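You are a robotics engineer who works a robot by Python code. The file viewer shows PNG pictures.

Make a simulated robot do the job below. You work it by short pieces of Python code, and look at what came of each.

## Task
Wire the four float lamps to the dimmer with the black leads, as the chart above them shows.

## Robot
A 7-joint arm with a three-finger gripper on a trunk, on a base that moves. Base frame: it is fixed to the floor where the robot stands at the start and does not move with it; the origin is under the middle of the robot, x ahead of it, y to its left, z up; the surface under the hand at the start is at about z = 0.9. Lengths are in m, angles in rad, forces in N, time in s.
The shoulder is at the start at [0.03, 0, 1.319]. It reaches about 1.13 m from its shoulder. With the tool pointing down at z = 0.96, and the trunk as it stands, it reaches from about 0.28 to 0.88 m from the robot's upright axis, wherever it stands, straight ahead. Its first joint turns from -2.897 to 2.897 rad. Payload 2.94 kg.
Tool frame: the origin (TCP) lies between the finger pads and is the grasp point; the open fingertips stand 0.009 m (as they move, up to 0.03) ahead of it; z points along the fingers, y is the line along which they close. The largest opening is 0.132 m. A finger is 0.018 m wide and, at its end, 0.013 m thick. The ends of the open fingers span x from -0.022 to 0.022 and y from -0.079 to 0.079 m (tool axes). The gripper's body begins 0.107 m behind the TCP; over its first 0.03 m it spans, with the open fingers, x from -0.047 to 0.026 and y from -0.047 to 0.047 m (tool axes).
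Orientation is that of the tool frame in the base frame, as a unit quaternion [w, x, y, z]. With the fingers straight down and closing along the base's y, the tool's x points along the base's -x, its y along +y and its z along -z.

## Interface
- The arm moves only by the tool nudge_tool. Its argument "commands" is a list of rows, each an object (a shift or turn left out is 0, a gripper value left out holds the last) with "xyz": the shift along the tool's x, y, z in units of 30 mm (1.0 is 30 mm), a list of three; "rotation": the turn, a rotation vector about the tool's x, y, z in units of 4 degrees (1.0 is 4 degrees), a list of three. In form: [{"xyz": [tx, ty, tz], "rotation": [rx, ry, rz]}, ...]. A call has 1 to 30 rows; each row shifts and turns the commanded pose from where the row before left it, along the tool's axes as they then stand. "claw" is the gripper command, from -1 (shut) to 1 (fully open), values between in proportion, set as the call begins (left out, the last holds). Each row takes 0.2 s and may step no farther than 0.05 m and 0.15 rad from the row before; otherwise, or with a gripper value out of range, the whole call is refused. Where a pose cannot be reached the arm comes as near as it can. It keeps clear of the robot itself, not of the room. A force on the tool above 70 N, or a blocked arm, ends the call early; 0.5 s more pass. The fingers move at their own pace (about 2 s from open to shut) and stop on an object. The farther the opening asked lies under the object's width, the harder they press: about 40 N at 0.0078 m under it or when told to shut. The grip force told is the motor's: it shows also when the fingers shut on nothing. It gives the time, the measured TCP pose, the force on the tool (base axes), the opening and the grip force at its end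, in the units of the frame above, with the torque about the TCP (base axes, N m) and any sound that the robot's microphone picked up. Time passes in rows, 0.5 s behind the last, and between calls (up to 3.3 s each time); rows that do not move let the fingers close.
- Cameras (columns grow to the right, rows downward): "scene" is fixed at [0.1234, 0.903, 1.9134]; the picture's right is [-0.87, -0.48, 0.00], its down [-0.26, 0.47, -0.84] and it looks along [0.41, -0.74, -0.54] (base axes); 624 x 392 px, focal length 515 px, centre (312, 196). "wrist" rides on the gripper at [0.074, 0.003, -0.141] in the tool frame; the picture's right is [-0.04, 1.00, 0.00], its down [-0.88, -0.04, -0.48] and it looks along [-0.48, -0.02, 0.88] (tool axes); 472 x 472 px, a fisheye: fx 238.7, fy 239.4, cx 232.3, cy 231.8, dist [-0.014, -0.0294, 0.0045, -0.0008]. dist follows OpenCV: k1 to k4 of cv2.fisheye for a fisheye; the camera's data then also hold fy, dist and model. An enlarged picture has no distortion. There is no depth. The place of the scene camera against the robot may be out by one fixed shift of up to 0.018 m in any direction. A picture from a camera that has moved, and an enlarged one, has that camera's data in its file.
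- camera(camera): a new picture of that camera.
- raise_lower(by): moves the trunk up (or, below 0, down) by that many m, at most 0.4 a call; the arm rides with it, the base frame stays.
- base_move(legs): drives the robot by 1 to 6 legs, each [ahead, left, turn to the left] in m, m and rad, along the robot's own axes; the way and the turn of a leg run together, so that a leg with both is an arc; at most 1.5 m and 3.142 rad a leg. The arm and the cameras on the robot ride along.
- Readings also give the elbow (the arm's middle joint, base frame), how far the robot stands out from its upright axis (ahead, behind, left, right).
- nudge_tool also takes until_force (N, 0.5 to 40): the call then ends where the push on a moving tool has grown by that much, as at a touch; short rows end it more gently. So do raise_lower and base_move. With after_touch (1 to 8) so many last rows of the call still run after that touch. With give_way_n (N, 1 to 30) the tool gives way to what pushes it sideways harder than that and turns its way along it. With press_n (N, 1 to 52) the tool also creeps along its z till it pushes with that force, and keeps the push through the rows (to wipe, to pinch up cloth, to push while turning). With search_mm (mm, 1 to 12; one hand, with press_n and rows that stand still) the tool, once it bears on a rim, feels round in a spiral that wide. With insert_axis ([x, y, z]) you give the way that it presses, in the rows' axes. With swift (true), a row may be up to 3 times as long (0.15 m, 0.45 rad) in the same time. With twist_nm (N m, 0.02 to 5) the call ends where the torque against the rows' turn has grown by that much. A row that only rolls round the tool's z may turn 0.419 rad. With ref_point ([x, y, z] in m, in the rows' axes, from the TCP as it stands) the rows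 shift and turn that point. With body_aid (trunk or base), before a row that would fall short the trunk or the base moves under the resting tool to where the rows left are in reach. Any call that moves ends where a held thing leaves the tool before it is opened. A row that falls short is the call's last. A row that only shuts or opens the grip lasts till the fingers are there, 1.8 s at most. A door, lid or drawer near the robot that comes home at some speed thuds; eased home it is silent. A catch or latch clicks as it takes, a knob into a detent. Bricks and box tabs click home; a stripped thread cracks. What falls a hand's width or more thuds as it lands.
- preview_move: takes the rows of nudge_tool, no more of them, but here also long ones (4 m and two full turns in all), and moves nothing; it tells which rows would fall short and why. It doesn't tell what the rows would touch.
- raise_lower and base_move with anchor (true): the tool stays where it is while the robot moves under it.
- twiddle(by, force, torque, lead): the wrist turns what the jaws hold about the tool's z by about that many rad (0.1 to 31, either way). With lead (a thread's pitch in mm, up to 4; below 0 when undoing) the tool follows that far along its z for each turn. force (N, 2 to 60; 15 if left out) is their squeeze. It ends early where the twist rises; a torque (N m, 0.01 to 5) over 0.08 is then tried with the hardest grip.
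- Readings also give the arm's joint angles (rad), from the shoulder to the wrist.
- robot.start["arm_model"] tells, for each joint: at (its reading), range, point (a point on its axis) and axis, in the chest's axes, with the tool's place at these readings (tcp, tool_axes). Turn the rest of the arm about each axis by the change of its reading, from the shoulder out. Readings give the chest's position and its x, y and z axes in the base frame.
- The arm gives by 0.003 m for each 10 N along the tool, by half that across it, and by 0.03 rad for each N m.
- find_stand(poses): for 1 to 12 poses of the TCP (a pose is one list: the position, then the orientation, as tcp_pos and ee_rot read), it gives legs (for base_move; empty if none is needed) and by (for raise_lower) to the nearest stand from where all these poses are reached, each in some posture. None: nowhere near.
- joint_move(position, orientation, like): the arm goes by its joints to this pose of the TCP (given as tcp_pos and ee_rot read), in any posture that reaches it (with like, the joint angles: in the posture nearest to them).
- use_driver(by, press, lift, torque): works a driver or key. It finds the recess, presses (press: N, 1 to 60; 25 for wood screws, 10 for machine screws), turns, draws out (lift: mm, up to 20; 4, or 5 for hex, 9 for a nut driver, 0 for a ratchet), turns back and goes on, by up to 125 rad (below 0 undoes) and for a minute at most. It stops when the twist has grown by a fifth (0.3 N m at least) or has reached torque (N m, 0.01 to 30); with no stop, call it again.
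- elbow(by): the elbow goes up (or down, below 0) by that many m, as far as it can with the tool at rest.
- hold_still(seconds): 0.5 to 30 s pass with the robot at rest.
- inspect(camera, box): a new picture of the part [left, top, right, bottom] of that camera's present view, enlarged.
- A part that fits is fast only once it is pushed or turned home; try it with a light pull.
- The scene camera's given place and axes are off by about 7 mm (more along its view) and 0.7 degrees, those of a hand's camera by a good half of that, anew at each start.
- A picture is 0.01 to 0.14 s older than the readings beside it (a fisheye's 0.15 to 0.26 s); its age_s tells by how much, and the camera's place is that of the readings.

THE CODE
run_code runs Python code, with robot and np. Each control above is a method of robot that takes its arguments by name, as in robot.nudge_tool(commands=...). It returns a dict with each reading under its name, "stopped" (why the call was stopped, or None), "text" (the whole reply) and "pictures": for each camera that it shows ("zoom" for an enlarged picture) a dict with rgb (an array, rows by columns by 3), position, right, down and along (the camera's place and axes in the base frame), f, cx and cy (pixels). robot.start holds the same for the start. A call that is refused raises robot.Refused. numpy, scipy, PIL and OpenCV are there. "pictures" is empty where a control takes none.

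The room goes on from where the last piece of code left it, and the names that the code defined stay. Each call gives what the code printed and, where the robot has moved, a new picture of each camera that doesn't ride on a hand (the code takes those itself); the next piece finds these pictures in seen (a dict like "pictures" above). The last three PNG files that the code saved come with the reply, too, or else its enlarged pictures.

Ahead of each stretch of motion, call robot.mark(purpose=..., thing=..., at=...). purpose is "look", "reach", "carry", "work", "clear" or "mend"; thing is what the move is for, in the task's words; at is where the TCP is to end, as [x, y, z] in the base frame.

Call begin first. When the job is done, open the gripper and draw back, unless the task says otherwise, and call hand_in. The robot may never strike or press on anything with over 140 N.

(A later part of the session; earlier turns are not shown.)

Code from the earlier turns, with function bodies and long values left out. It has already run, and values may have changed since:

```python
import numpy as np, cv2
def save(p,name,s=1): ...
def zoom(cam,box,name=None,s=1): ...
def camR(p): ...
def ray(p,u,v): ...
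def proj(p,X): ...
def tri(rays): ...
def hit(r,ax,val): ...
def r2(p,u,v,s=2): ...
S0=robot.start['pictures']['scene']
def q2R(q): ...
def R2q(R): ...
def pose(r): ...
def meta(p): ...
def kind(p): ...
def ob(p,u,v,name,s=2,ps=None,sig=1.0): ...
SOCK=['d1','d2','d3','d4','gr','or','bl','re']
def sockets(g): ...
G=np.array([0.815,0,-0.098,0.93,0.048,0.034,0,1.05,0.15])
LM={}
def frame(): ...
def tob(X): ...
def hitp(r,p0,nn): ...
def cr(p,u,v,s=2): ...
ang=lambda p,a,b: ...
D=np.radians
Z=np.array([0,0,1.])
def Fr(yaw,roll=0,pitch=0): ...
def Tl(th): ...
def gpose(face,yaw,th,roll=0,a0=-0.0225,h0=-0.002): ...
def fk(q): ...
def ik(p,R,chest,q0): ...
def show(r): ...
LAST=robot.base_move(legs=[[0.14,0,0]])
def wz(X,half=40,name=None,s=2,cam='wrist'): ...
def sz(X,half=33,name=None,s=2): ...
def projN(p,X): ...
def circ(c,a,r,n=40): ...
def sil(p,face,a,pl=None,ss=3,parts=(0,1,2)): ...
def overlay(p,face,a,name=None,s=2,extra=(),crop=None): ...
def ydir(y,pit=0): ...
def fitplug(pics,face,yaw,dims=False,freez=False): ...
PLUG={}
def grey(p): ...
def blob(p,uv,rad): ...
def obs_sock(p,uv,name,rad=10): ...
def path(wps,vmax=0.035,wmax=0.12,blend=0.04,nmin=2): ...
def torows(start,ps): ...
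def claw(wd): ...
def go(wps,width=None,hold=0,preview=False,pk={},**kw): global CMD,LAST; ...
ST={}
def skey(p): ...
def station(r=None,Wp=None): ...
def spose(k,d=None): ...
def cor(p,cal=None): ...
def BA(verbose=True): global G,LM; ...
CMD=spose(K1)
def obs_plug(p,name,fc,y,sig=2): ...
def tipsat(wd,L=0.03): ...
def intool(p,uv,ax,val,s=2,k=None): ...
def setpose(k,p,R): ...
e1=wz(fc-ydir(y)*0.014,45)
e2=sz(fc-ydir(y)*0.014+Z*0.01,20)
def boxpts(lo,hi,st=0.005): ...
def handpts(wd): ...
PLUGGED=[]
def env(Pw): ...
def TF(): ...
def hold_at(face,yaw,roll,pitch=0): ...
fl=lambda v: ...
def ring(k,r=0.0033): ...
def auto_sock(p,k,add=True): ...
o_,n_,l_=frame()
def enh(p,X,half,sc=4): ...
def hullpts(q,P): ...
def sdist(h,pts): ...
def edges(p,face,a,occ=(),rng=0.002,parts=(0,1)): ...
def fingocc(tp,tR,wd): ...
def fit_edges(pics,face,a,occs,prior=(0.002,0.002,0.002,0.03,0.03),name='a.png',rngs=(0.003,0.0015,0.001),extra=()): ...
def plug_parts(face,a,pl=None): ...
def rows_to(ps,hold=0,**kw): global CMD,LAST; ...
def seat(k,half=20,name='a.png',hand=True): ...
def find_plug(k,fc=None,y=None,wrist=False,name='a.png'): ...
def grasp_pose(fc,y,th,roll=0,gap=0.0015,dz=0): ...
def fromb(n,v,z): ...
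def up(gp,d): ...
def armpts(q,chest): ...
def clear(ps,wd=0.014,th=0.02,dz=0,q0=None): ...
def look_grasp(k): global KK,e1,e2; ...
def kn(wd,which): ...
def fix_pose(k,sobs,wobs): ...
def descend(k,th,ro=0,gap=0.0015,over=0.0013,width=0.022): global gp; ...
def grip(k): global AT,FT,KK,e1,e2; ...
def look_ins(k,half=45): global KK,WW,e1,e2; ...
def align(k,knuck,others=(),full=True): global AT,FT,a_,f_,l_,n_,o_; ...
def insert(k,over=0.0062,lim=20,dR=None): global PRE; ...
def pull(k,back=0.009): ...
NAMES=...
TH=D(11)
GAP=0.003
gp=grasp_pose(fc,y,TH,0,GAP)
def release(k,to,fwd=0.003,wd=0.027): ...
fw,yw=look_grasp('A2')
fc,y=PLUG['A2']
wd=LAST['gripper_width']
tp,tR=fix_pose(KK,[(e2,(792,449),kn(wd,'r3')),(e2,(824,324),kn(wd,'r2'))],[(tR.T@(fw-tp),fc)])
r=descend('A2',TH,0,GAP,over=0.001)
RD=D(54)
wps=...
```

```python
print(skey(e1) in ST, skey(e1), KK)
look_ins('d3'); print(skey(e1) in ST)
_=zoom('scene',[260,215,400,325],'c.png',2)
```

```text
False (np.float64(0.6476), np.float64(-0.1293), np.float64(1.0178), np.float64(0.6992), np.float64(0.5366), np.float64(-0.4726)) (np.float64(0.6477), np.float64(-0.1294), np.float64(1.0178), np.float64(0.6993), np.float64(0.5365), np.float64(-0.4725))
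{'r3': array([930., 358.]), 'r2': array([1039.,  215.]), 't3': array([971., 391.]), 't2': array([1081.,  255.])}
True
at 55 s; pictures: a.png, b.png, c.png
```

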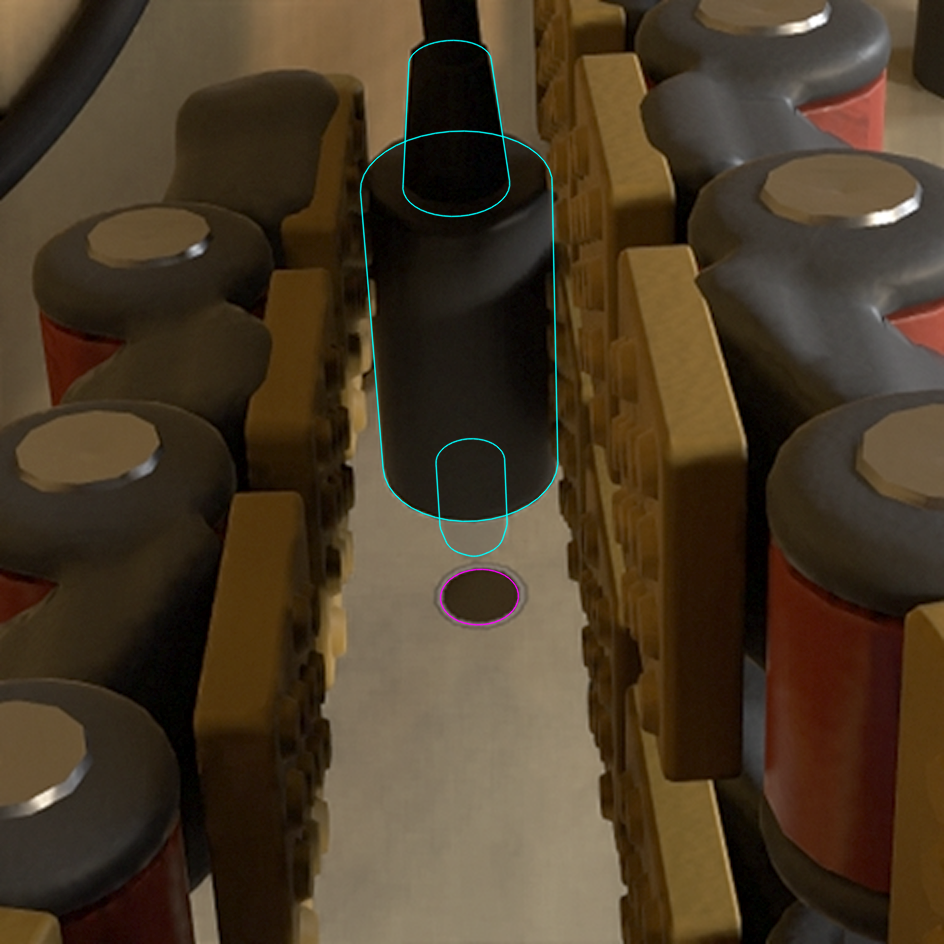

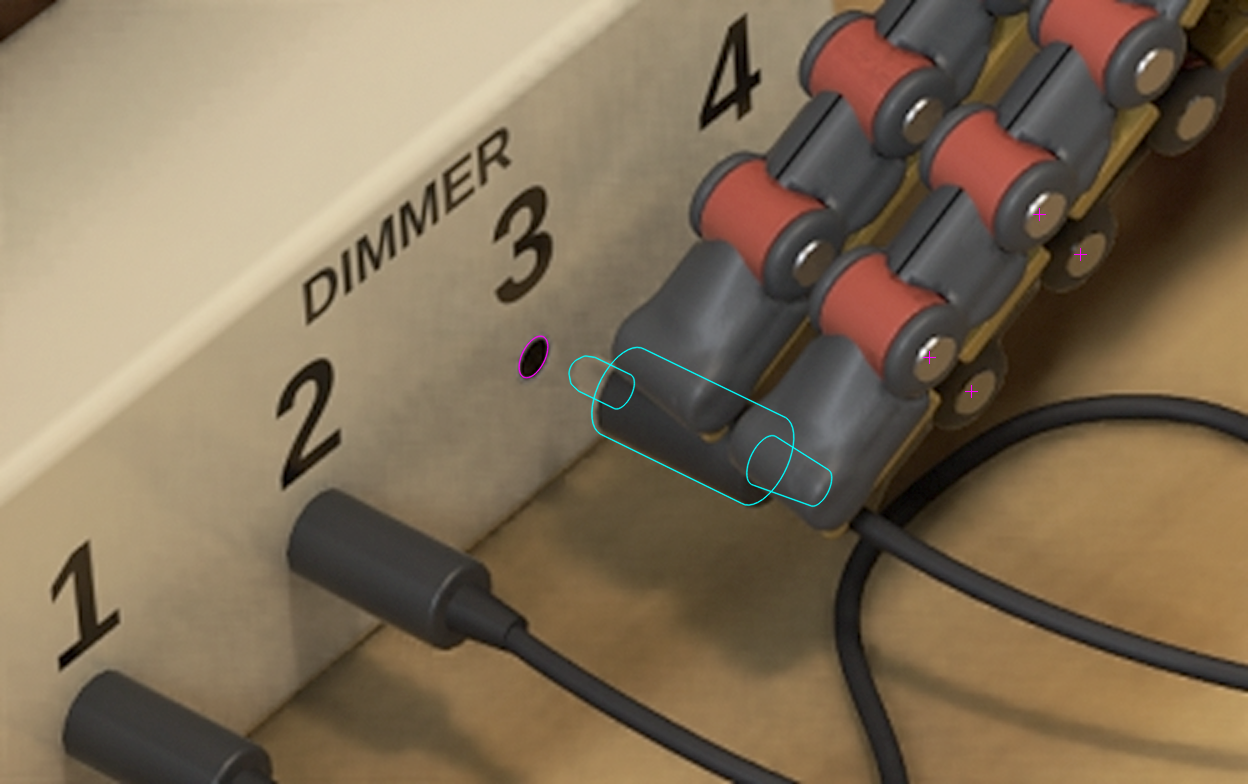

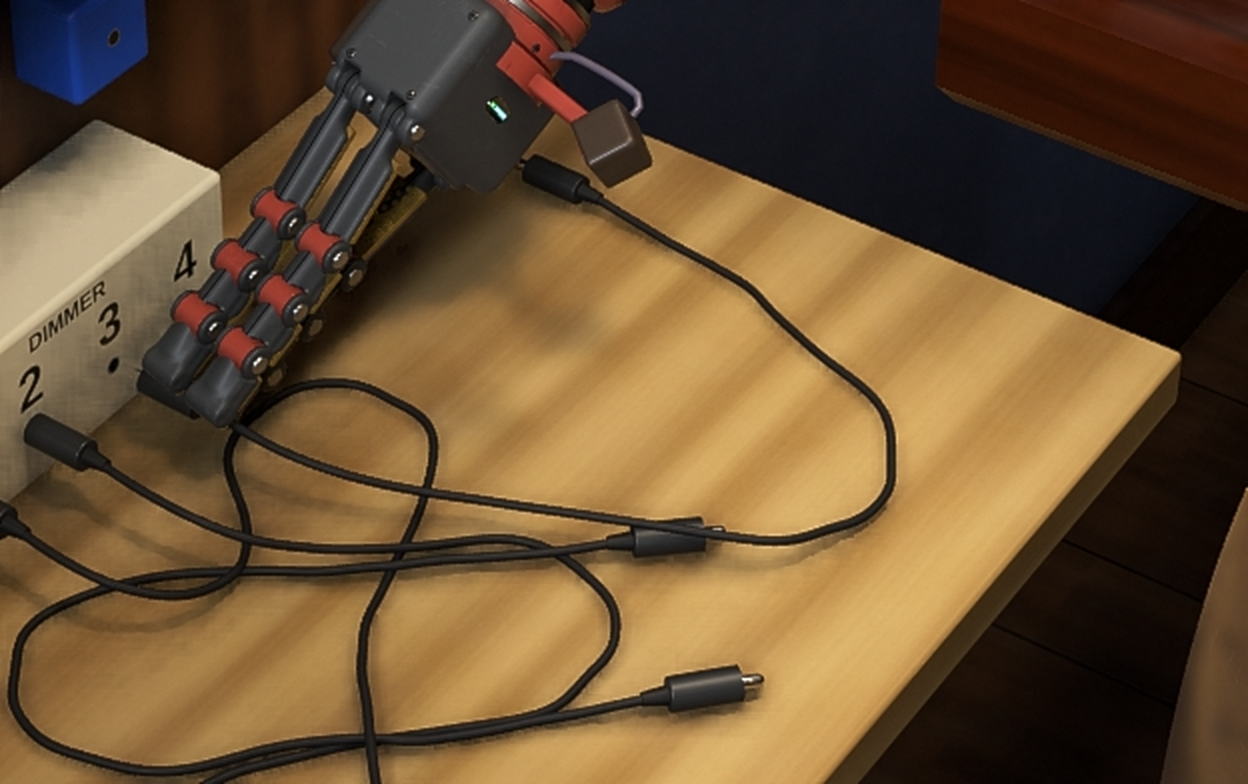

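```python
def skey(p):
    k=tuple(np.round(p['position'],4))+tuple(np.round(p['along'],4))
    if k in ST: return k
    for k2 in list(ST)[::-1]:
        if np.abs(np.array(k2)-k).max()<0.00025: return k2
    return k
align('d3',dict(r3=(936,358),r2=(1045,214),t3=(976,391),t2=(1086,255)),('or','gr'),False)
```

```text
FT [-0.0256  0.0002  0.0318] -> [-0.0255  0.0001  0.0319] AT [-0.9841  0.0019  0.1778]
face-sock [-17.01  -1.56   0.65] tip [-9.01 -1.67  0.72] tilt [-0.78  0.49]
at 55 s; pictures: b.png, a.png
```

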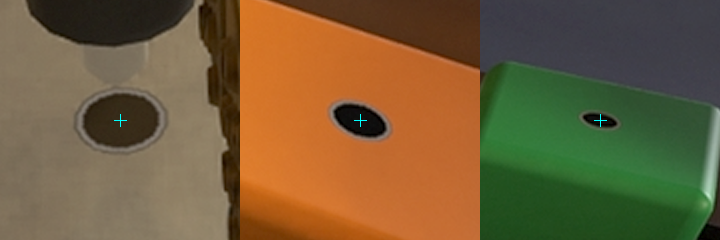

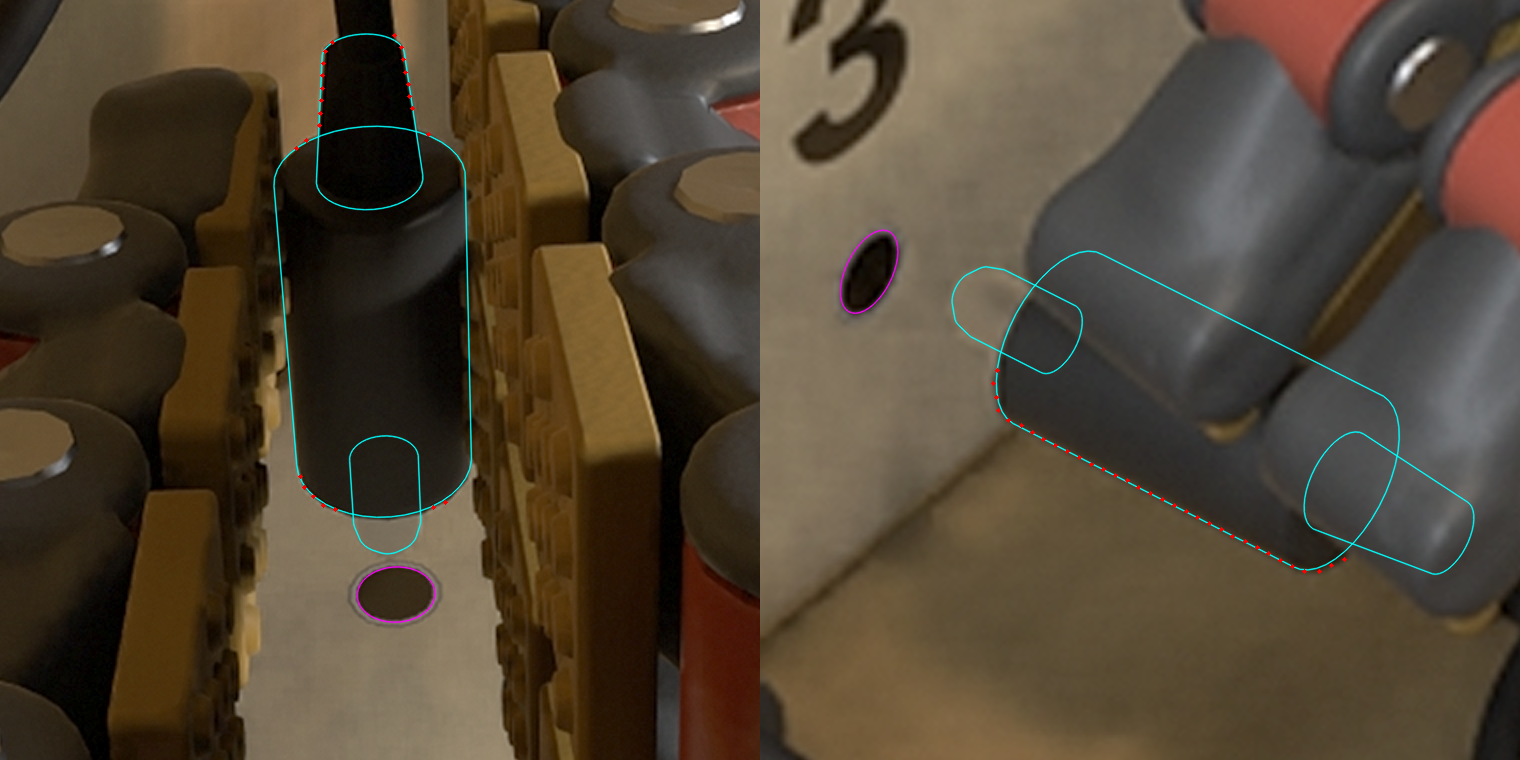

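```python
r=insert('d3')
if r.get('heard')=='snap' and not r['stopped']:
    r=pull('d3',0.0085); PLUGGED.append('d3')
    if r['mean force'][0]>2: release('d3',CMD[0]-CMD[1][:,2]*0.028,fwd=0.0025)
_=zoom('scene',[260,215,400,325],'b.png',2)
_=sz(PLUG['D1'][0],30,'c.png')
```

```text
t 57.8 stop None tcp [0.7771, -0.0436, 0.9429] F [-16.4, -1.3, 3.7] T [0.01, 0.09, 0.17] w 0.0135 g 40.1 q [0.438, 0.819, 0.597, 1.332, 1.216, 1.047, -1.243]
  extra {'mean force': [-15.2, -2.29, 1.97], "joints allow a turn about the tool's z of": [4.189, -1.92], 'heard': 'snap'}
  moved (n,l,z) mm [18.5  1.7 -1.9] meas-cmd (n,l,z) [-3.5 -1.1  0.7]
dist 0.017007589788356307
d3 face-sock mm [ 0.26 -0.05  0.31] tilt [0.3 0.5]
t 59.3 stop None tcp [0.7747, -0.0427, 0.9427] F [3.6, -0.4, -2.5] T [-0.07, 0.03, -0.07] w 0.0135 g 39.9 q [0.442, 0.796, 0.613, 1.353, 1.239, 1.035, -1.272]
  extra {'mean force': [3.44, -0.78, -2.62], "joints allow a turn about the tool's z of": [4.363, -1.92]}
  moved (n,l,z) mm [-2.5  0.6 -0.2] meas-cmd (n,l,z) [ 2.5 -0.4  0.5]
d3 face-sock mm [ 0.24 -0.04  0.27] tilt [-0.2  1. ]
t 60.5 stop None tcp [0.7753, -0.0439, 0.9435] F [0.2, 0.2, 0.3] T [-0.01, -0.03, 0.01] w 0.0273 g 0.1 q [0.442, 0.803, 0.607, 1.346, 1.229, 1.04, -1.265]
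  extra {'mean force': [0.39, -0.08, -0.15], "joints allow a turn about the tool's z of": [4.189, -1.92]}
  moved (n,l,z) mm [ 0.7 -1.1  0.8] meas-cmd (n,l,z) [ 0.7 -1.5  1.3]
at 61 s; pictures: scene, a.png, b.png, c.png
```

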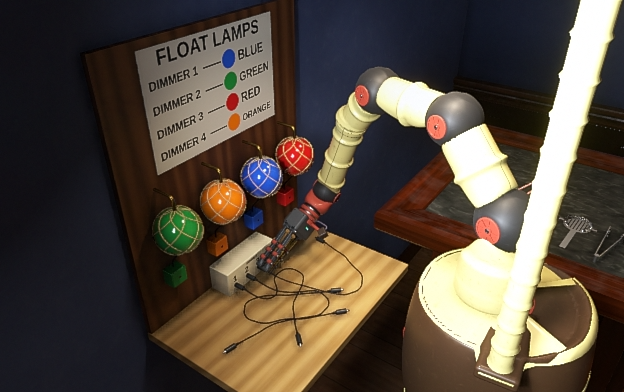

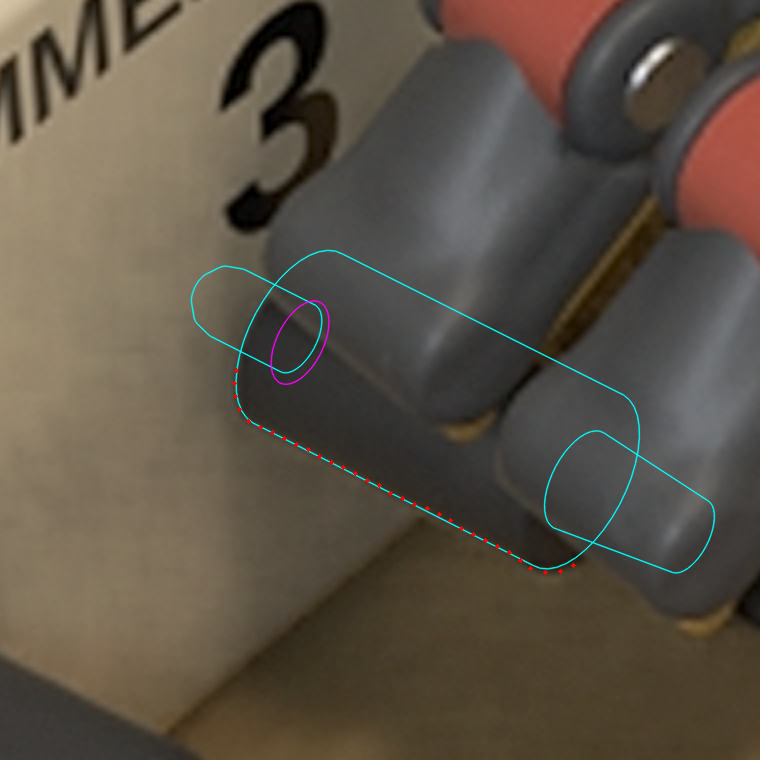

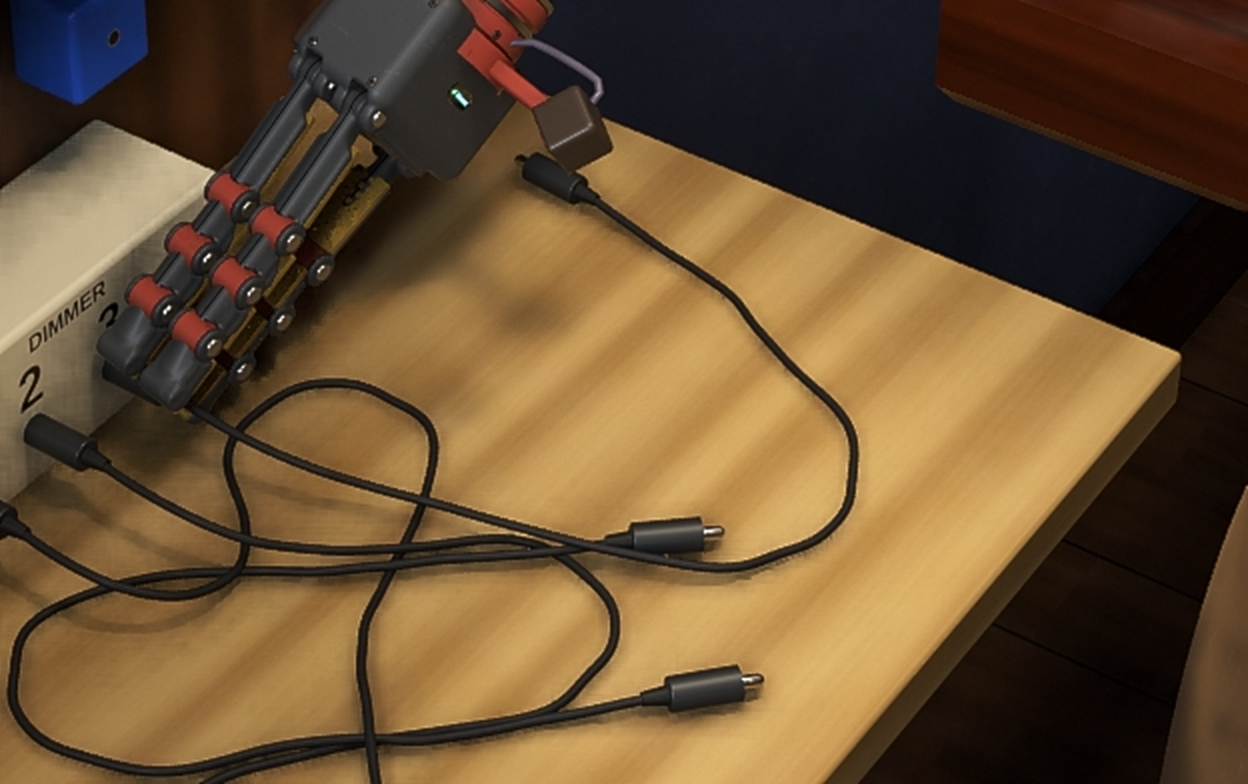

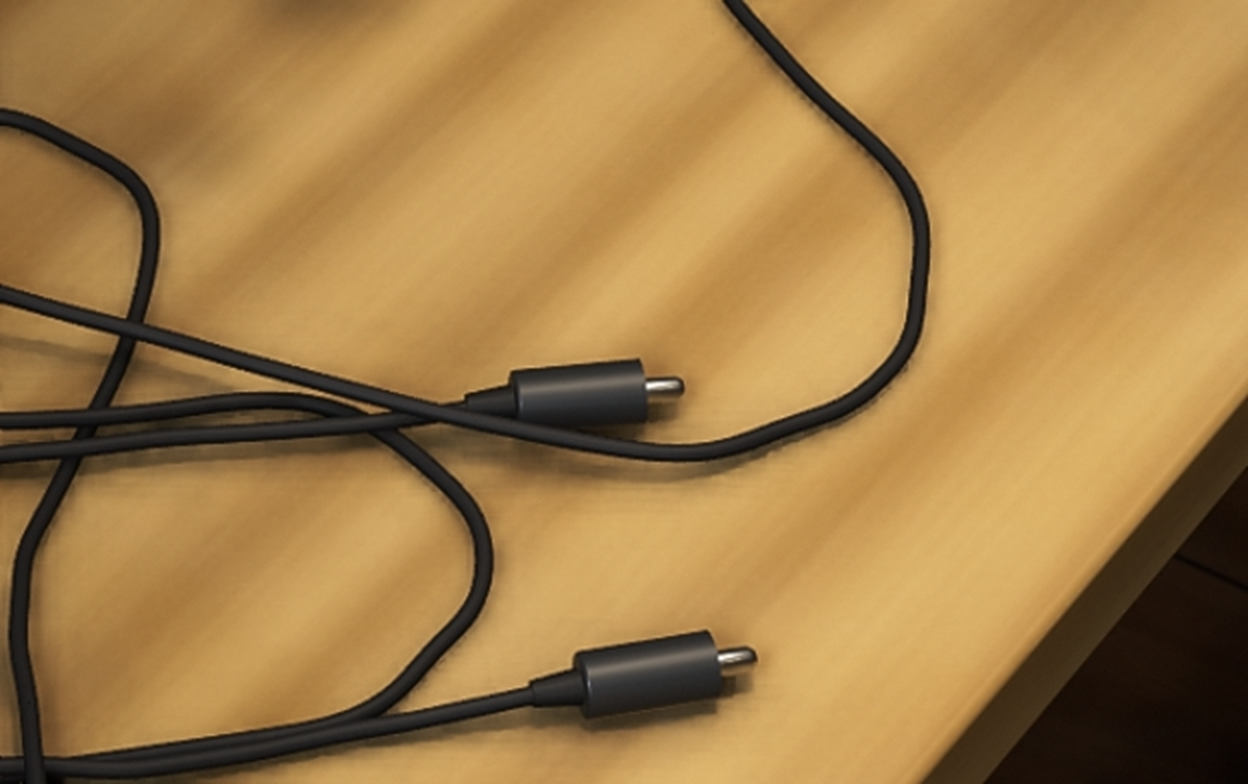

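```python
pc=_
fc,y=find_plug('D1')
F=Fr(y)
for uv in [(300,376),(380,398),(440,413),(500,426),(560,438),(620,448),(680,454),(740,445),(800,421),(860,395),(905,350),(921,250),(880,160)]:
    print(uv,[((F.T@(hit(cr(pc,*uv),2,z)-fc))[:2]*1000).round(1) for z in (0.906,0.910)])
for uv in [(200,410),(280,401),(350,415),(400,440),(460,495),(485,560)]: print('B',((F.T@(hit(cr(pc,*uv),2,0.903)-fc))[:2]*1000).round(1))
```

```text
D1 [ 0.5635 -0.0726  0.9063] -139.8 board [-0.2377 -0.0971  0.9063]
(300, 376) [array([-70.5,  18.7]), array([-71.4,  14.4])]
(380, 398) [array([-55.1,   8.6]), array([-56. ,   4.4])]
(440, 413) [array([-43.5,   1.5]), array([-44.5,  -2.7])]
(500, 426) [array([-31.8,  -4.9]), array([-32.9,  -9.1])]
(560, 438) [array([-20.1, -11. ]), array([-21.2, -15.2])]
(620, 448) [array([ -8.4, -16.5]), array([ -9.5, -20.7])]
(680, 454) [array([  3.7, -20.8]), array([  2.5, -25. ])]
(740, 445) [array([ 16.9, -20.7]), array([ 15.6, -24.8])]
(800, 421) [array([ 31.3, -16. ]), array([ 30. , -20.2])]
(860, 395) [array([ 46. , -10.8]), array([ 44.7, -15. ])]
(905, 350) [array([59.4,  1. ]), array([58. , -3.2])]
(921, 250) [array([71.7, 31.5]), array([70.3, 27.1])]
(880, 160) [array([71.1, 62.4]), array([69.6, 57.9])]
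B [-93.   15.8]
B [-75.6  15.1]
B [-61.8   7.9]
B [-52.9  -1.8]
B [-44.1 -20.7]
B [-43.2 -40.6]
at 61 s; pictures: a.png
```

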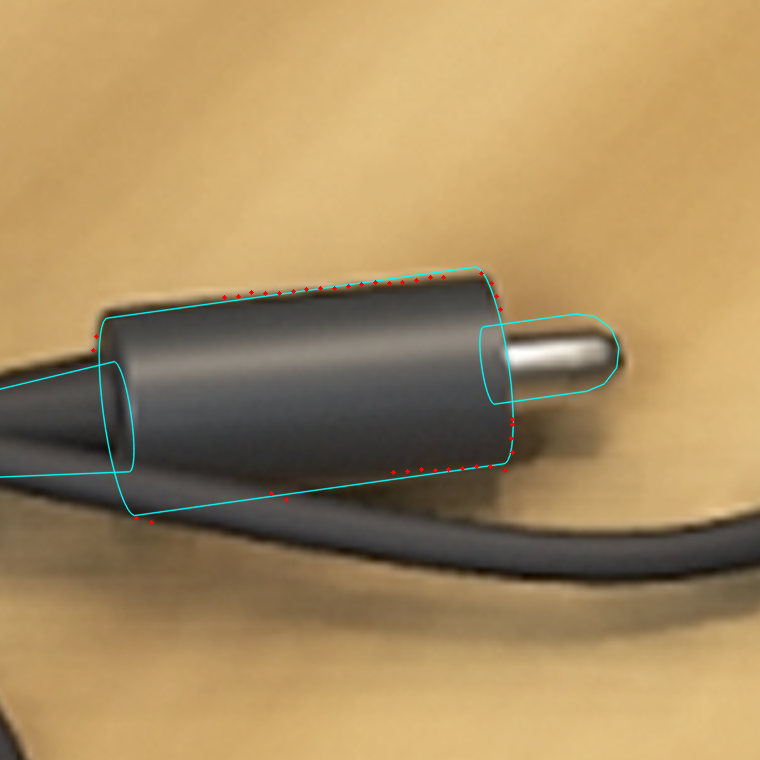

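```python
p=sz(fc-ydir(y)*0.014,25)
f,a=fit_edges([p],fc+Fr(y)@[0.0004,-0.0007,0],ydir(D(-143.3)),[[]],prior=(0.002,0.002,0.00005,0.02,0.002),rngs=(0.001,0.0007))
fc,y=PLUG['D1']=(f,np.arctan2(a[1],a[0])); print(f,np.degrees(y))
TH=D(8); GAP=0.002
gp=grasp_pose(fc,y,TH,0,GAP)
def rel(gp,y,a=0,b=0,h=0): return (gp[0]+Fr(y)@np.array([a,b,h]),gp[1])
c0=CMD
wps=[(c0[0]-c0[1][:,2]*0.028-n_*0.006,c0[1]),gpose(fromb(-0.08,-0.07,0.985),G[2]-D(12),D(11),D(38)),gpose(fromb(-0.19,-0.10,0.99),D(-75),D(8),D(5)),rel(gp,y,0.033,0.006,0.045),rel(gp,y,0.033,0.006,0.018)]
ps=go(wps,preview=True,pk=dict(blend=0.025,wmax=0.125)); clear(ps,0.027,0.03)
for ro in (50,55): clear([gpose(LM['d4'],G[2],TH,D(ro),a0=-0.024)],0.027,0.035)
```

```text
[ 0.5628 -0.0723  0.9063] -143.79826247542283
25 every row is in reach
clear: [('tip', 'plug_d3', 8.3, 0), ('tip', 'dimmer', 8.8, 0), ('tip', 'shelf', 10.8, 0), ('fing', 'dimmer', 11.0, 0), ('fing', 'shelf', 15.4, 0), ('fing', 'plug_d3', 23.1, 0)] q [ 0.14  0.75 -0.01  2.28  2.72 -0.24 -0.35]
clear: [('tip', 'dimmer', 2.7, 0), ('fing', 'dimmer', 3.9, 0), ('tip', 'shelf', 7.1, 0), ('fing', 'shelf', 13.2, 0), ('forearm', 'globe_re', 28.5, 0), ('tip', 'plug_d3', 28.7, 0), ('wrist', 'globe_re', 29.5, 0), ('brown', 'cube_re', 33.2, 0)] q [ 0.49  0.84  0.55  1.3   1.07  1.04 -1.16]
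clear: [('tip', 'dimmer', 2.7, 0), ('fing', 'dimmer', 3.9, 0), ('tip', 'shelf', 5.7, 0), ('fing', 'shelf', 10.1, 0), ('tip', 'plug_d3', 31.0, 0), ('brown', 'cube_re', 33.2, 0)] q [ 0.51  0.9   0.54  1.25  1.09  1.13 -1.18]
at 61 s; pictures: scene, a.png
```

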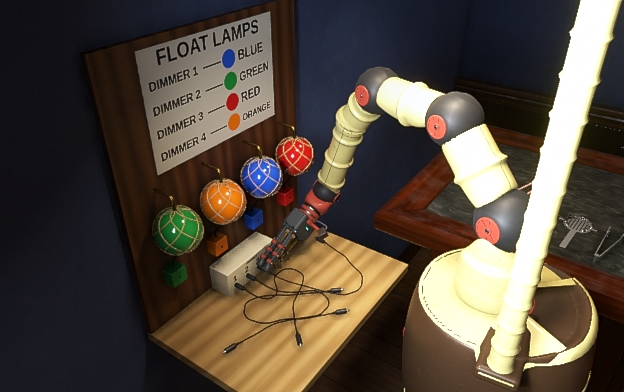

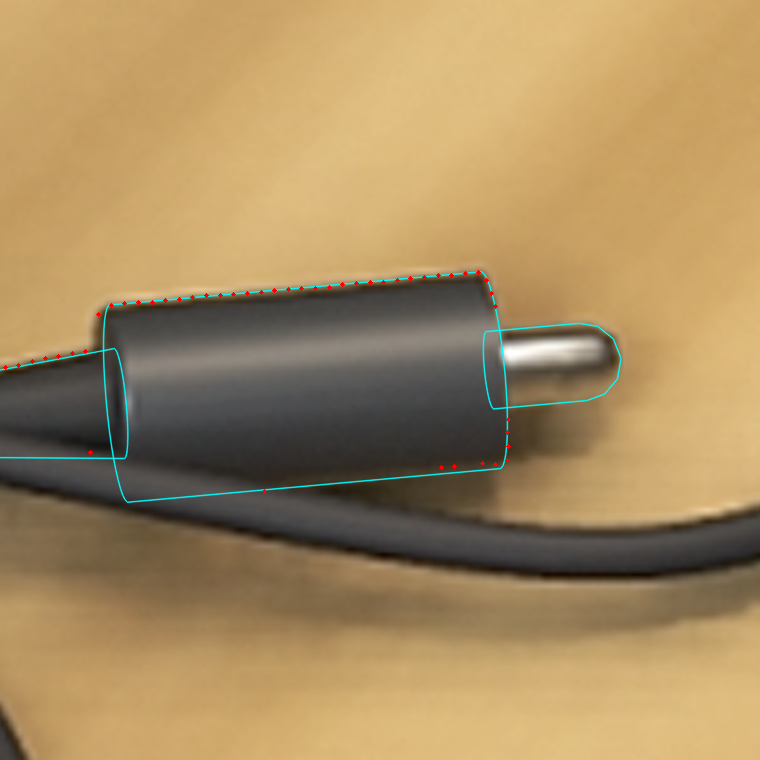

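```python
def qtraj(ps,dz=0,q0=None):
    q=np.array(LAST['joint angles'] if q0 is None else q0); chest=np.array(LAST['chest position']); out=[]
    for d in np.linspace(0,dz,6): q,_=ik(*ps[0],chest+Z*d,q)
    for p,R in ps: q,e=ik(p,R,chest+Z*dz,q); out.append(q)
    return np.array(out)
for dz in (0,-0.1,-0.18):
    print('dz',dz); Q=qtraj(ps,dz); print(Q[::3].round(2))
    for k in SOCK[4:]:
        tg=gpose(LM[k],G[2],D(11),D(87),a0=-0.0255); q=qtraj(path([CMD,tg]),dz)[-1]
        clear([tg],0.027,0.03,dz,q)
```

```text
dz 0
[[ 0.45  0.81  0.61  1.35  1.22  1.04 -1.26]
 [ 0.47  0.47  0.69  1.66  1.31  0.78 -1.3 ]
 [ 0.38  0.26  0.72  1.87  1.5   0.47 -1.17]
 [ 0.23  0.23  0.62  2.03  1.63  0.18 -0.89]
 [ 0.09  0.56 -0.    2.39  2.07 -0.07 -0.91]
 [ 0.06  0.61 -0.04  2.38  2.35 -0.18 -0.81]
 [ 0.08  0.65 -0.04  2.35  2.53 -0.23 -0.64]
 [ 0.12  0.68 -0.03  2.32  2.72 -0.27 -0.49]
 [ 0.14  0.75 -0.01  2.28  2.72 -0.24 -0.35]]
clear: [('tip', 'cube_gr', 4.5, 0), ('fing', 'cube_gr', 6.8, 0), ('brown', 'cube_or', 6.8, 0), ('forearm', 'globe_bl', 12.3, 0), ('fing', 'cube_or', 25.7, 0), ('body', 'cube_or', 26.1, 0), ('body', 'dimmer', 27.4, 0), ('wrist', 'cube_or', 28.3, 0)] q [ 0.1   0.9   0.61  1.27  1.74  1.45 -1.22]
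clear: [('tip', 'cube_or', 4.5, 0), ('fing', 'cube_or', 6.8, 0), ('brown', 'cube_bl', 6.8, 0), ('forearm', 'globe_re', 16.5, 0), ('fing', 'cube_bl', 25.7, 0), ('body', 'cube_bl', 26.1, 0), ('body', 'dimmer', 27.4, 0), ('wrist', 'cube_bl', 28.4, 0)] q [ 0.35  0.94  0.57  1.24  1.5   1.54 -1.18]
clear: [('tip', 'cube_bl', 4.5, 0), ('fing', 'cube_bl', 6.8, 0), ('brown', 'cube_re', 6.8, 0), ('fing', 'cube_re', 25.7, 0), ('body', 'cube_re', 26.1, 0), ('wrist', 'cube_re', 28.5, 0)] q [ 0.58  1.05  0.47  1.12  1.3   1.66 -1.09]
clear: [('tip', 'cube_re', 4.5, 0), ('fing', 'cube_re', 6.8, 0)] q [ 0.76  1.26  0.31  0.87  1.18  1.82 -0.93]
dz -0.1
[[ 0.45  0.62  0.57  1.47  1.16  1.08 -1.15]
 [ 0.47  0.3   0.6   1.76  1.17  0.83 -1.1 ]
 [ 0.38  0.13  0.55  1.99  1.17  0.51 -0.79]
 [ 0.23  0.19  0.27  2.24  0.84  0.25 -0.08]
 [ 0.09  0.23  0.15  2.3  -0.21  0.31  1.37]
 [ 0.06  0.25  0.18  2.26 -0.33  0.41  1.85]
 [ 0.08  0.28  0.2   2.23 -0.3   0.47  2.17]
 [ 0.12  0.31  0.21  2.2  -0.23  0.51  2.45]
 [ 0.14  0.37  0.24  2.18 -0.22  0.46  2.57]]
clear: [('tip', 'cube_gr', 4.5, 0), ('fing', 'cube_gr', 6.8, 0), ('brown', 'cube_or', 6.8, 0), ('forearm', 'globe_bl', 20.7, 0), ('fing', 'cube_or', 25.7, 0), ('body', 'cube_or', 26.1, 0), ('body', 'dimmer', 27.4, 0), ('wrist', 'cube_or', 28.3, 0)] q [ 0.1   0.7   0.59  1.41  1.73  1.44 -1.14]
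clear: [('tip', 'cube_or', 4.5, 0), ('fing', 'cube_or', 6.8, 0), ('brown', 'cube_bl', 6.8, 0), ('forearm', 'globe_re', 23.6, 0), ('fing', 'cube_bl', 25.7, 0), ('body', 'cube_bl', 26.1, 0), ('body', 'dimmer', 27.4, 0), ('wrist', 'cube_bl', 28.4, 0)] q [ 0.35  0.74  0.55  1.38  1.5   1.55 -1.1 ]
clear: [('tip', 'cube_bl', 4.5, 0), ('fing', 'cube_bl', 6.8, 0), ('brown', 'cube_re', 6.8, 0), ('fing', 'cube_re', 25.7, 0), ('body', 'cube_re', 26.1, 0), ('wrist', 'cube_re', 28.5, 0)] q [ 0.58  0.85  0.46  1.25  1.31  1.68 -1.02]
clear: [('tip', 'cube_re', 4.5, 0), ('fing', 'cube_re', 6.8, 0)] q [ 0.76  1.06  0.32  1.    1.19  1.84 -0.88]
dz -0.18
[[ 0.45  0.49  0.52  1.54  1.11  1.13 -1.04]
 [ 0.47  0.19  0.52  1.81  1.05  0.89 -0.93]
 [ 0.38  0.02  0.45  2.02  0.92  0.6  -0.5 ]
 [ 0.23  0.01  0.29  2.18  0.45  0.43  0.33]
 [ 0.09  0.    0.25  2.19 -0.13  0.54  1.27]
 [ 0.06  0.03  0.27  2.16 -0.22  0.63  1.72]
 [ 0.08  0.06  0.28  2.14 -0.21  0.68  2.07]
 [ 0.12  0.09  0.29  2.12 -0.17  0.72  2.37]
 [ 0.14  0.14  0.33  2.11 -0.16  0.67  2.5 ]]
clear: [('tip', 'cube_gr', 4.5, 0), ('fing', 'cube_gr', 6.8, 0), ('brown', 'cube_or', 6.8, 0), ('fing', 'cube_or', 25.7, 0), ('body', 'cube_or', 26.1, 0), ('body', 'dimmer', 27.4, 0), ('wrist', 'cube_or', 28.3, 0), ('forearm', 'globe_bl', 28.9, 0)] q [ 0.1   0.56  0.55  1.49  1.72  1.42 -1.04]
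clear: [('tip', 'cube_or', 4.5, 0), ('fing', 'cube_or', 6.8, 0), ('brown', 'cube_bl', 6.8, 0), ('fing', 'cube_bl', 25.7, 0), ('body', 'cube_bl', 26.1, 0), ('body', 'dimmer', 27.4, 0), ('wrist', 'cube_bl', 28.4, 0)] q [ 0.35  0.6   0.51  1.46  1.5   1.56 -1.01]
clear: [('tip', 'cube_bl', 4.5, 0), ('fing', 'cube_bl', 6.8, 0), ('brown', 'cube_re', 6.8, 0), ('fing', 'cube_re', 25.7, 0), ('body', 'cube_re', 26.1, 0), ('wrist', 'cube_re', 28.5, 0)] q [ 0.58  0.72  0.44  1.32  1.32  1.7  -0.94]
clear: [('tip', 'cube_re', 4.5, 0), ('fing', 'cube_re', 6.8, 0)] q [ 0.76  0.93  0.31  1.08  1.21  1.87 -0.81]
at 61 s; pictures: none, as the robot has not moved
```

```python
robot.mark(purpose='clear',thing='black lead plug in dimmer 3',at=fl(wps[1][0]))
go(wps[:2],pk=dict(blend=0.015,vmax=0.025))
robot.mark(purpose='reach',thing='black lead for dimmer 4',at=fl(gp[0]))
off=CMD[0]-pose(LAST)[0]
LAST=robot.raise_lower(by=-0.18,anchor=True); print(LAST['text'])
print((pose(LAST)[0]-CMD[0])*1000)
CMD=pose(LAST)
ps=go(wps[2:],preview=True,pk=dict(blend=0.025,wmax=0.125)); clear(ps,0.027,0.03); print(qtraj(ps)[::3].round(2))
```

```text
t 62.4 stop None tcp [0.6925, -0.0725, 1.0067] F [-0.9, -0.1, 0.9] T [-0.01, -0.01, -0.01] w 0.0273 g 0.2 q [0.464, 0.365, 0.726, 1.731, 1.346, 0.702, -1.312]
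  extra {"joints allow a turn about the tool's z of": [4.363, -2.094]}
  meas-cmd mm [ 1.3 -2.6  0.3] deg [ 0.12 -0.19  0.11]
t: 67.8
tcp_pos: [0.6922, -0.0722, 1.0071]
ee_rot: [0.141, 0.179, 0.924, 0.307]
ft_force: [-0.2, -0.1, 0.4]
wrist_torque: [0.02, 0.02, 0.01]
gripper_width: 0.0273
grasp_force: 0.1
joint angles: [0.464, 0.291, 0.723, 1.749, 1.279, 0.717, -1.225]
elbow: [0.4159, -0.122, 1.5857]
out of reach, approached as far as the arm can: row 1
trunk travel left (down, up): [-0.352, 0.188]
robot x, y, heading: [0.1416, 0.0005, 0.001]
stands out: [0.589, 0.279, 0.273, 0.27]
chest position: [0.1454, -0.0012, 1.288]
chest axes: [[1.0, 0.0, -0.0042], [0.0, 1.0, 0.0006], [0.0042, -0.0006, 1.0]]
[ 0.9648 -2.2551  0.7021]
22 every row is in reach
clear: [('tip', 'shelf', 20.4, 21)] q [ 0.14  0.66  0.03  2.27  2.81 -0.3  -0.44]
[[ 0.45  0.29  0.72  1.76  1.29  0.68 -1.2 ]
 [ 0.36  0.18  0.7   1.91  1.39  0.43 -0.98]
 [ 0.21  0.27  0.42  2.16  1.36  0.15 -0.55]
 [ 0.08  0.51 -0.05  2.41  2.57 -0.15 -1.36]
 [ 0.06  0.52 -0.02  2.37  2.57 -0.24 -1.01]
 [ 0.08  0.56 -0.    2.34  2.68 -0.3  -0.77]
 [ 0.12  0.59  0.    2.31  2.8  -0.34 -0.57]
 [ 0.14  0.66  0.03  2.27  2.81 -0.3  -0.44]]
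at 68 s; pictures: scene
```

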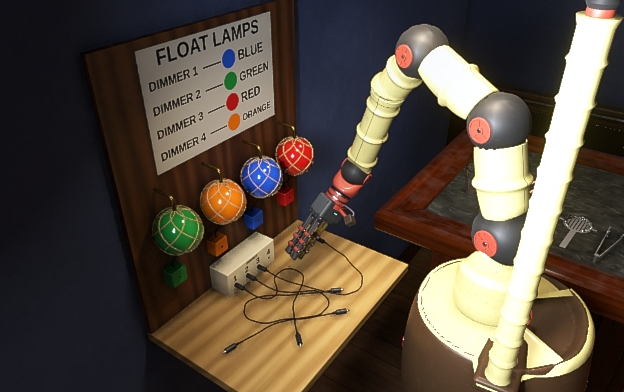

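```python
print(LAST['stopped'])
ax=np.array([0.1416,0.0005])
for uv in [(402,370),(404,330),(412,295),(592,350),(590,385)]:
    o,d=cr(S0,*uv,1); t=((ax-o[:2])@d[:2])/(d[:2]@d[:2]); X=o+d*t; print(uv,X,np.linalg.norm(X[:2]-ax))
_=zoom('scene',[380,200,624,392],'a.png',2)
save(robot.camera(camera='wrist')['pictures']['wrist'],'w.png',2)
```

```text
None
(402, 370) [0.3302 0.0484 0.8371] 0.1945626270962537
(404, 330) [0.3375 0.0522 0.979 ] 0.20262512602562677
(412, 295) [0.3308 0.0487 1.0906] 0.19529418812542793
(592, 350) [-0.0365  0.03    1.0937] 0.18048567562530263
(590, 385) [-0.0558  0.0379  1.008 ] 0.20090597945946276
at 68 s; pictures: a.png, w.png
```

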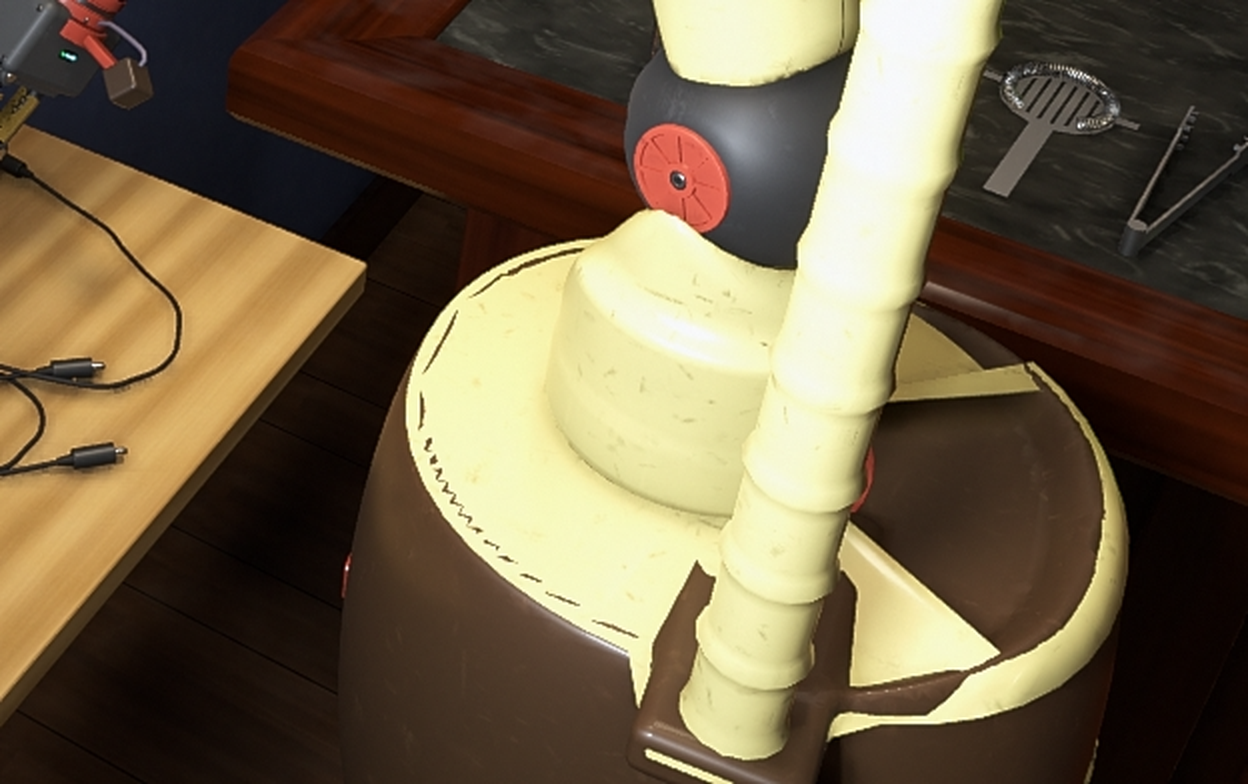

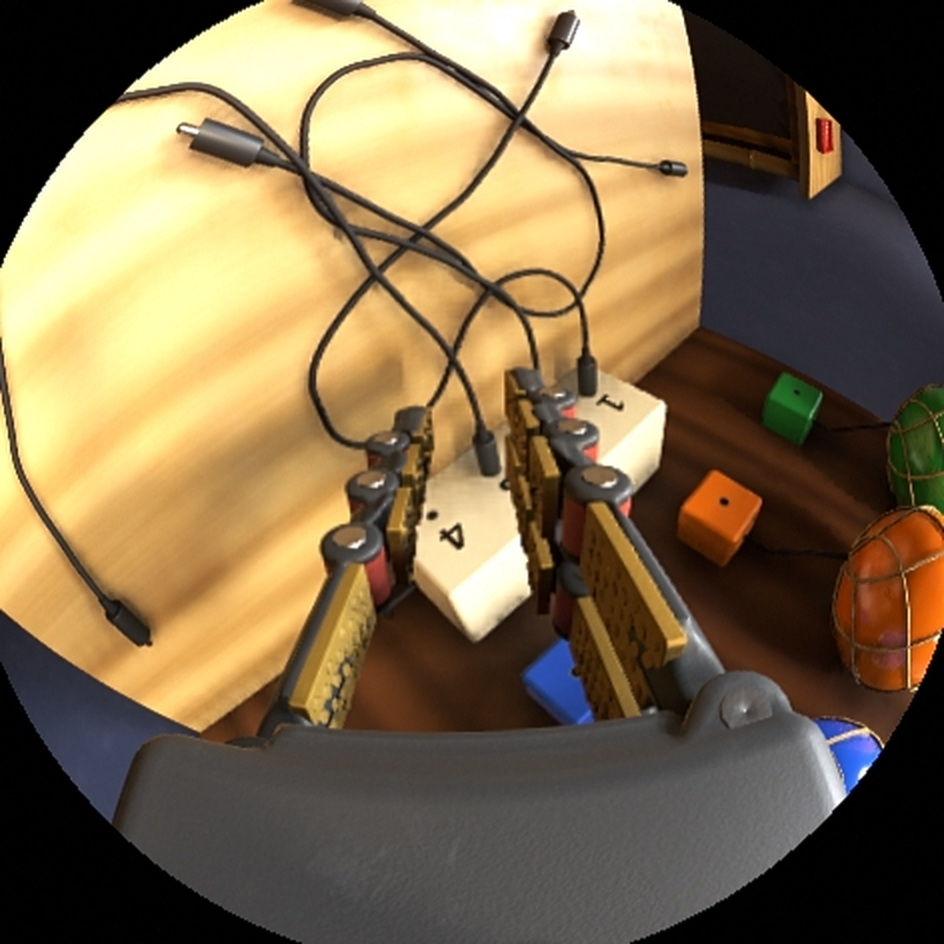

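```python
wps=[gpose(fromb(-0.19,-0.10,1.04),D(-70),D(8),D(8)),rel(gp,y,0.033,0.006,0.025+0.13)]
ps=path([CMD]+wps,blend=0.04,wmax=0.125); clear(ps,0.027,0.04); Q=qtraj(ps); print(Q[::3].round(2))
assert abs(Q[-1][4])<1
go(wps,pk=dict(blend=0.04,wmax=0.125),width=0.022)
b=pose(LAST)
LAST=robot.raise_lower(by=-0.13); show(LAST); print(LAST['trunk travel left (down, up)'],LAST['chest position'])
print((pose(LAST)[0]-b[0])*1000)
CMD=(CMD[0]+pose(LAST)[0]-b[0],CMD[1])
fw,yw=look_grasp('D1')
save(robot.camera(camera='wrist')['pictures']['wrist'],'w.png',2)
```

```text
clear: [] q [ 0.14  0.32  0.07  2.26 -0.17  0.61  2.52]
[[ 0.45  0.29  0.72  1.76  1.29  0.68 -1.2 ]
 [ 0.36  0.15  0.66  1.96  1.35  0.43 -0.93]
 [ 0.21  0.28  0.23  2.29  1.11  0.15 -0.29]
 [ 0.09  0.3   0.08  2.37 -0.33  0.23  1.54]
 [ 0.08  0.29  0.09  2.33 -0.35  0.36  1.91]
 [ 0.09  0.3   0.08  2.3  -0.28  0.47  2.19]
 [ 0.12  0.31  0.07  2.27 -0.2   0.58  2.44]]
t 73.6 stop None tcp [0.5611, -0.08, 1.0882] F [-0.5, 0.1, -0.6] T [-0.02, 0.01, -0.01] w 0.0225 g 0.2 q [0.14, 0.407, -0.138, 2.375, -0.166, 0.6, 2.513]
  extra {"joints allow a turn about the tool's z of": [0.349, -5.411]}
  meas-cmd mm [-1.2  0.2  1.5] deg [ 0.16  0.14 -0.  ]
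t 75.8 stop None tcp [0.5617, -0.0776, 0.9582] F [0.5, -0.1, -0.1] T [-0.04, -0.03, 0.0] w 0.0225 g 0.0 q [0.138, 0.407, -0.136, 2.374, -0.166, 0.602, 2.513]
[-0.222, 0.318] [0.1441, 0.0007, 1.1565]
[   0.6    2.4 -130. ]
wrist-scene mm [ 1.8 -0.7 -0. ] along/side [-1.1  1.6 -0. ] yaw [-143.5 -143.8]
at 76 s; pictures: scene, a.png, b.png, w.png
```

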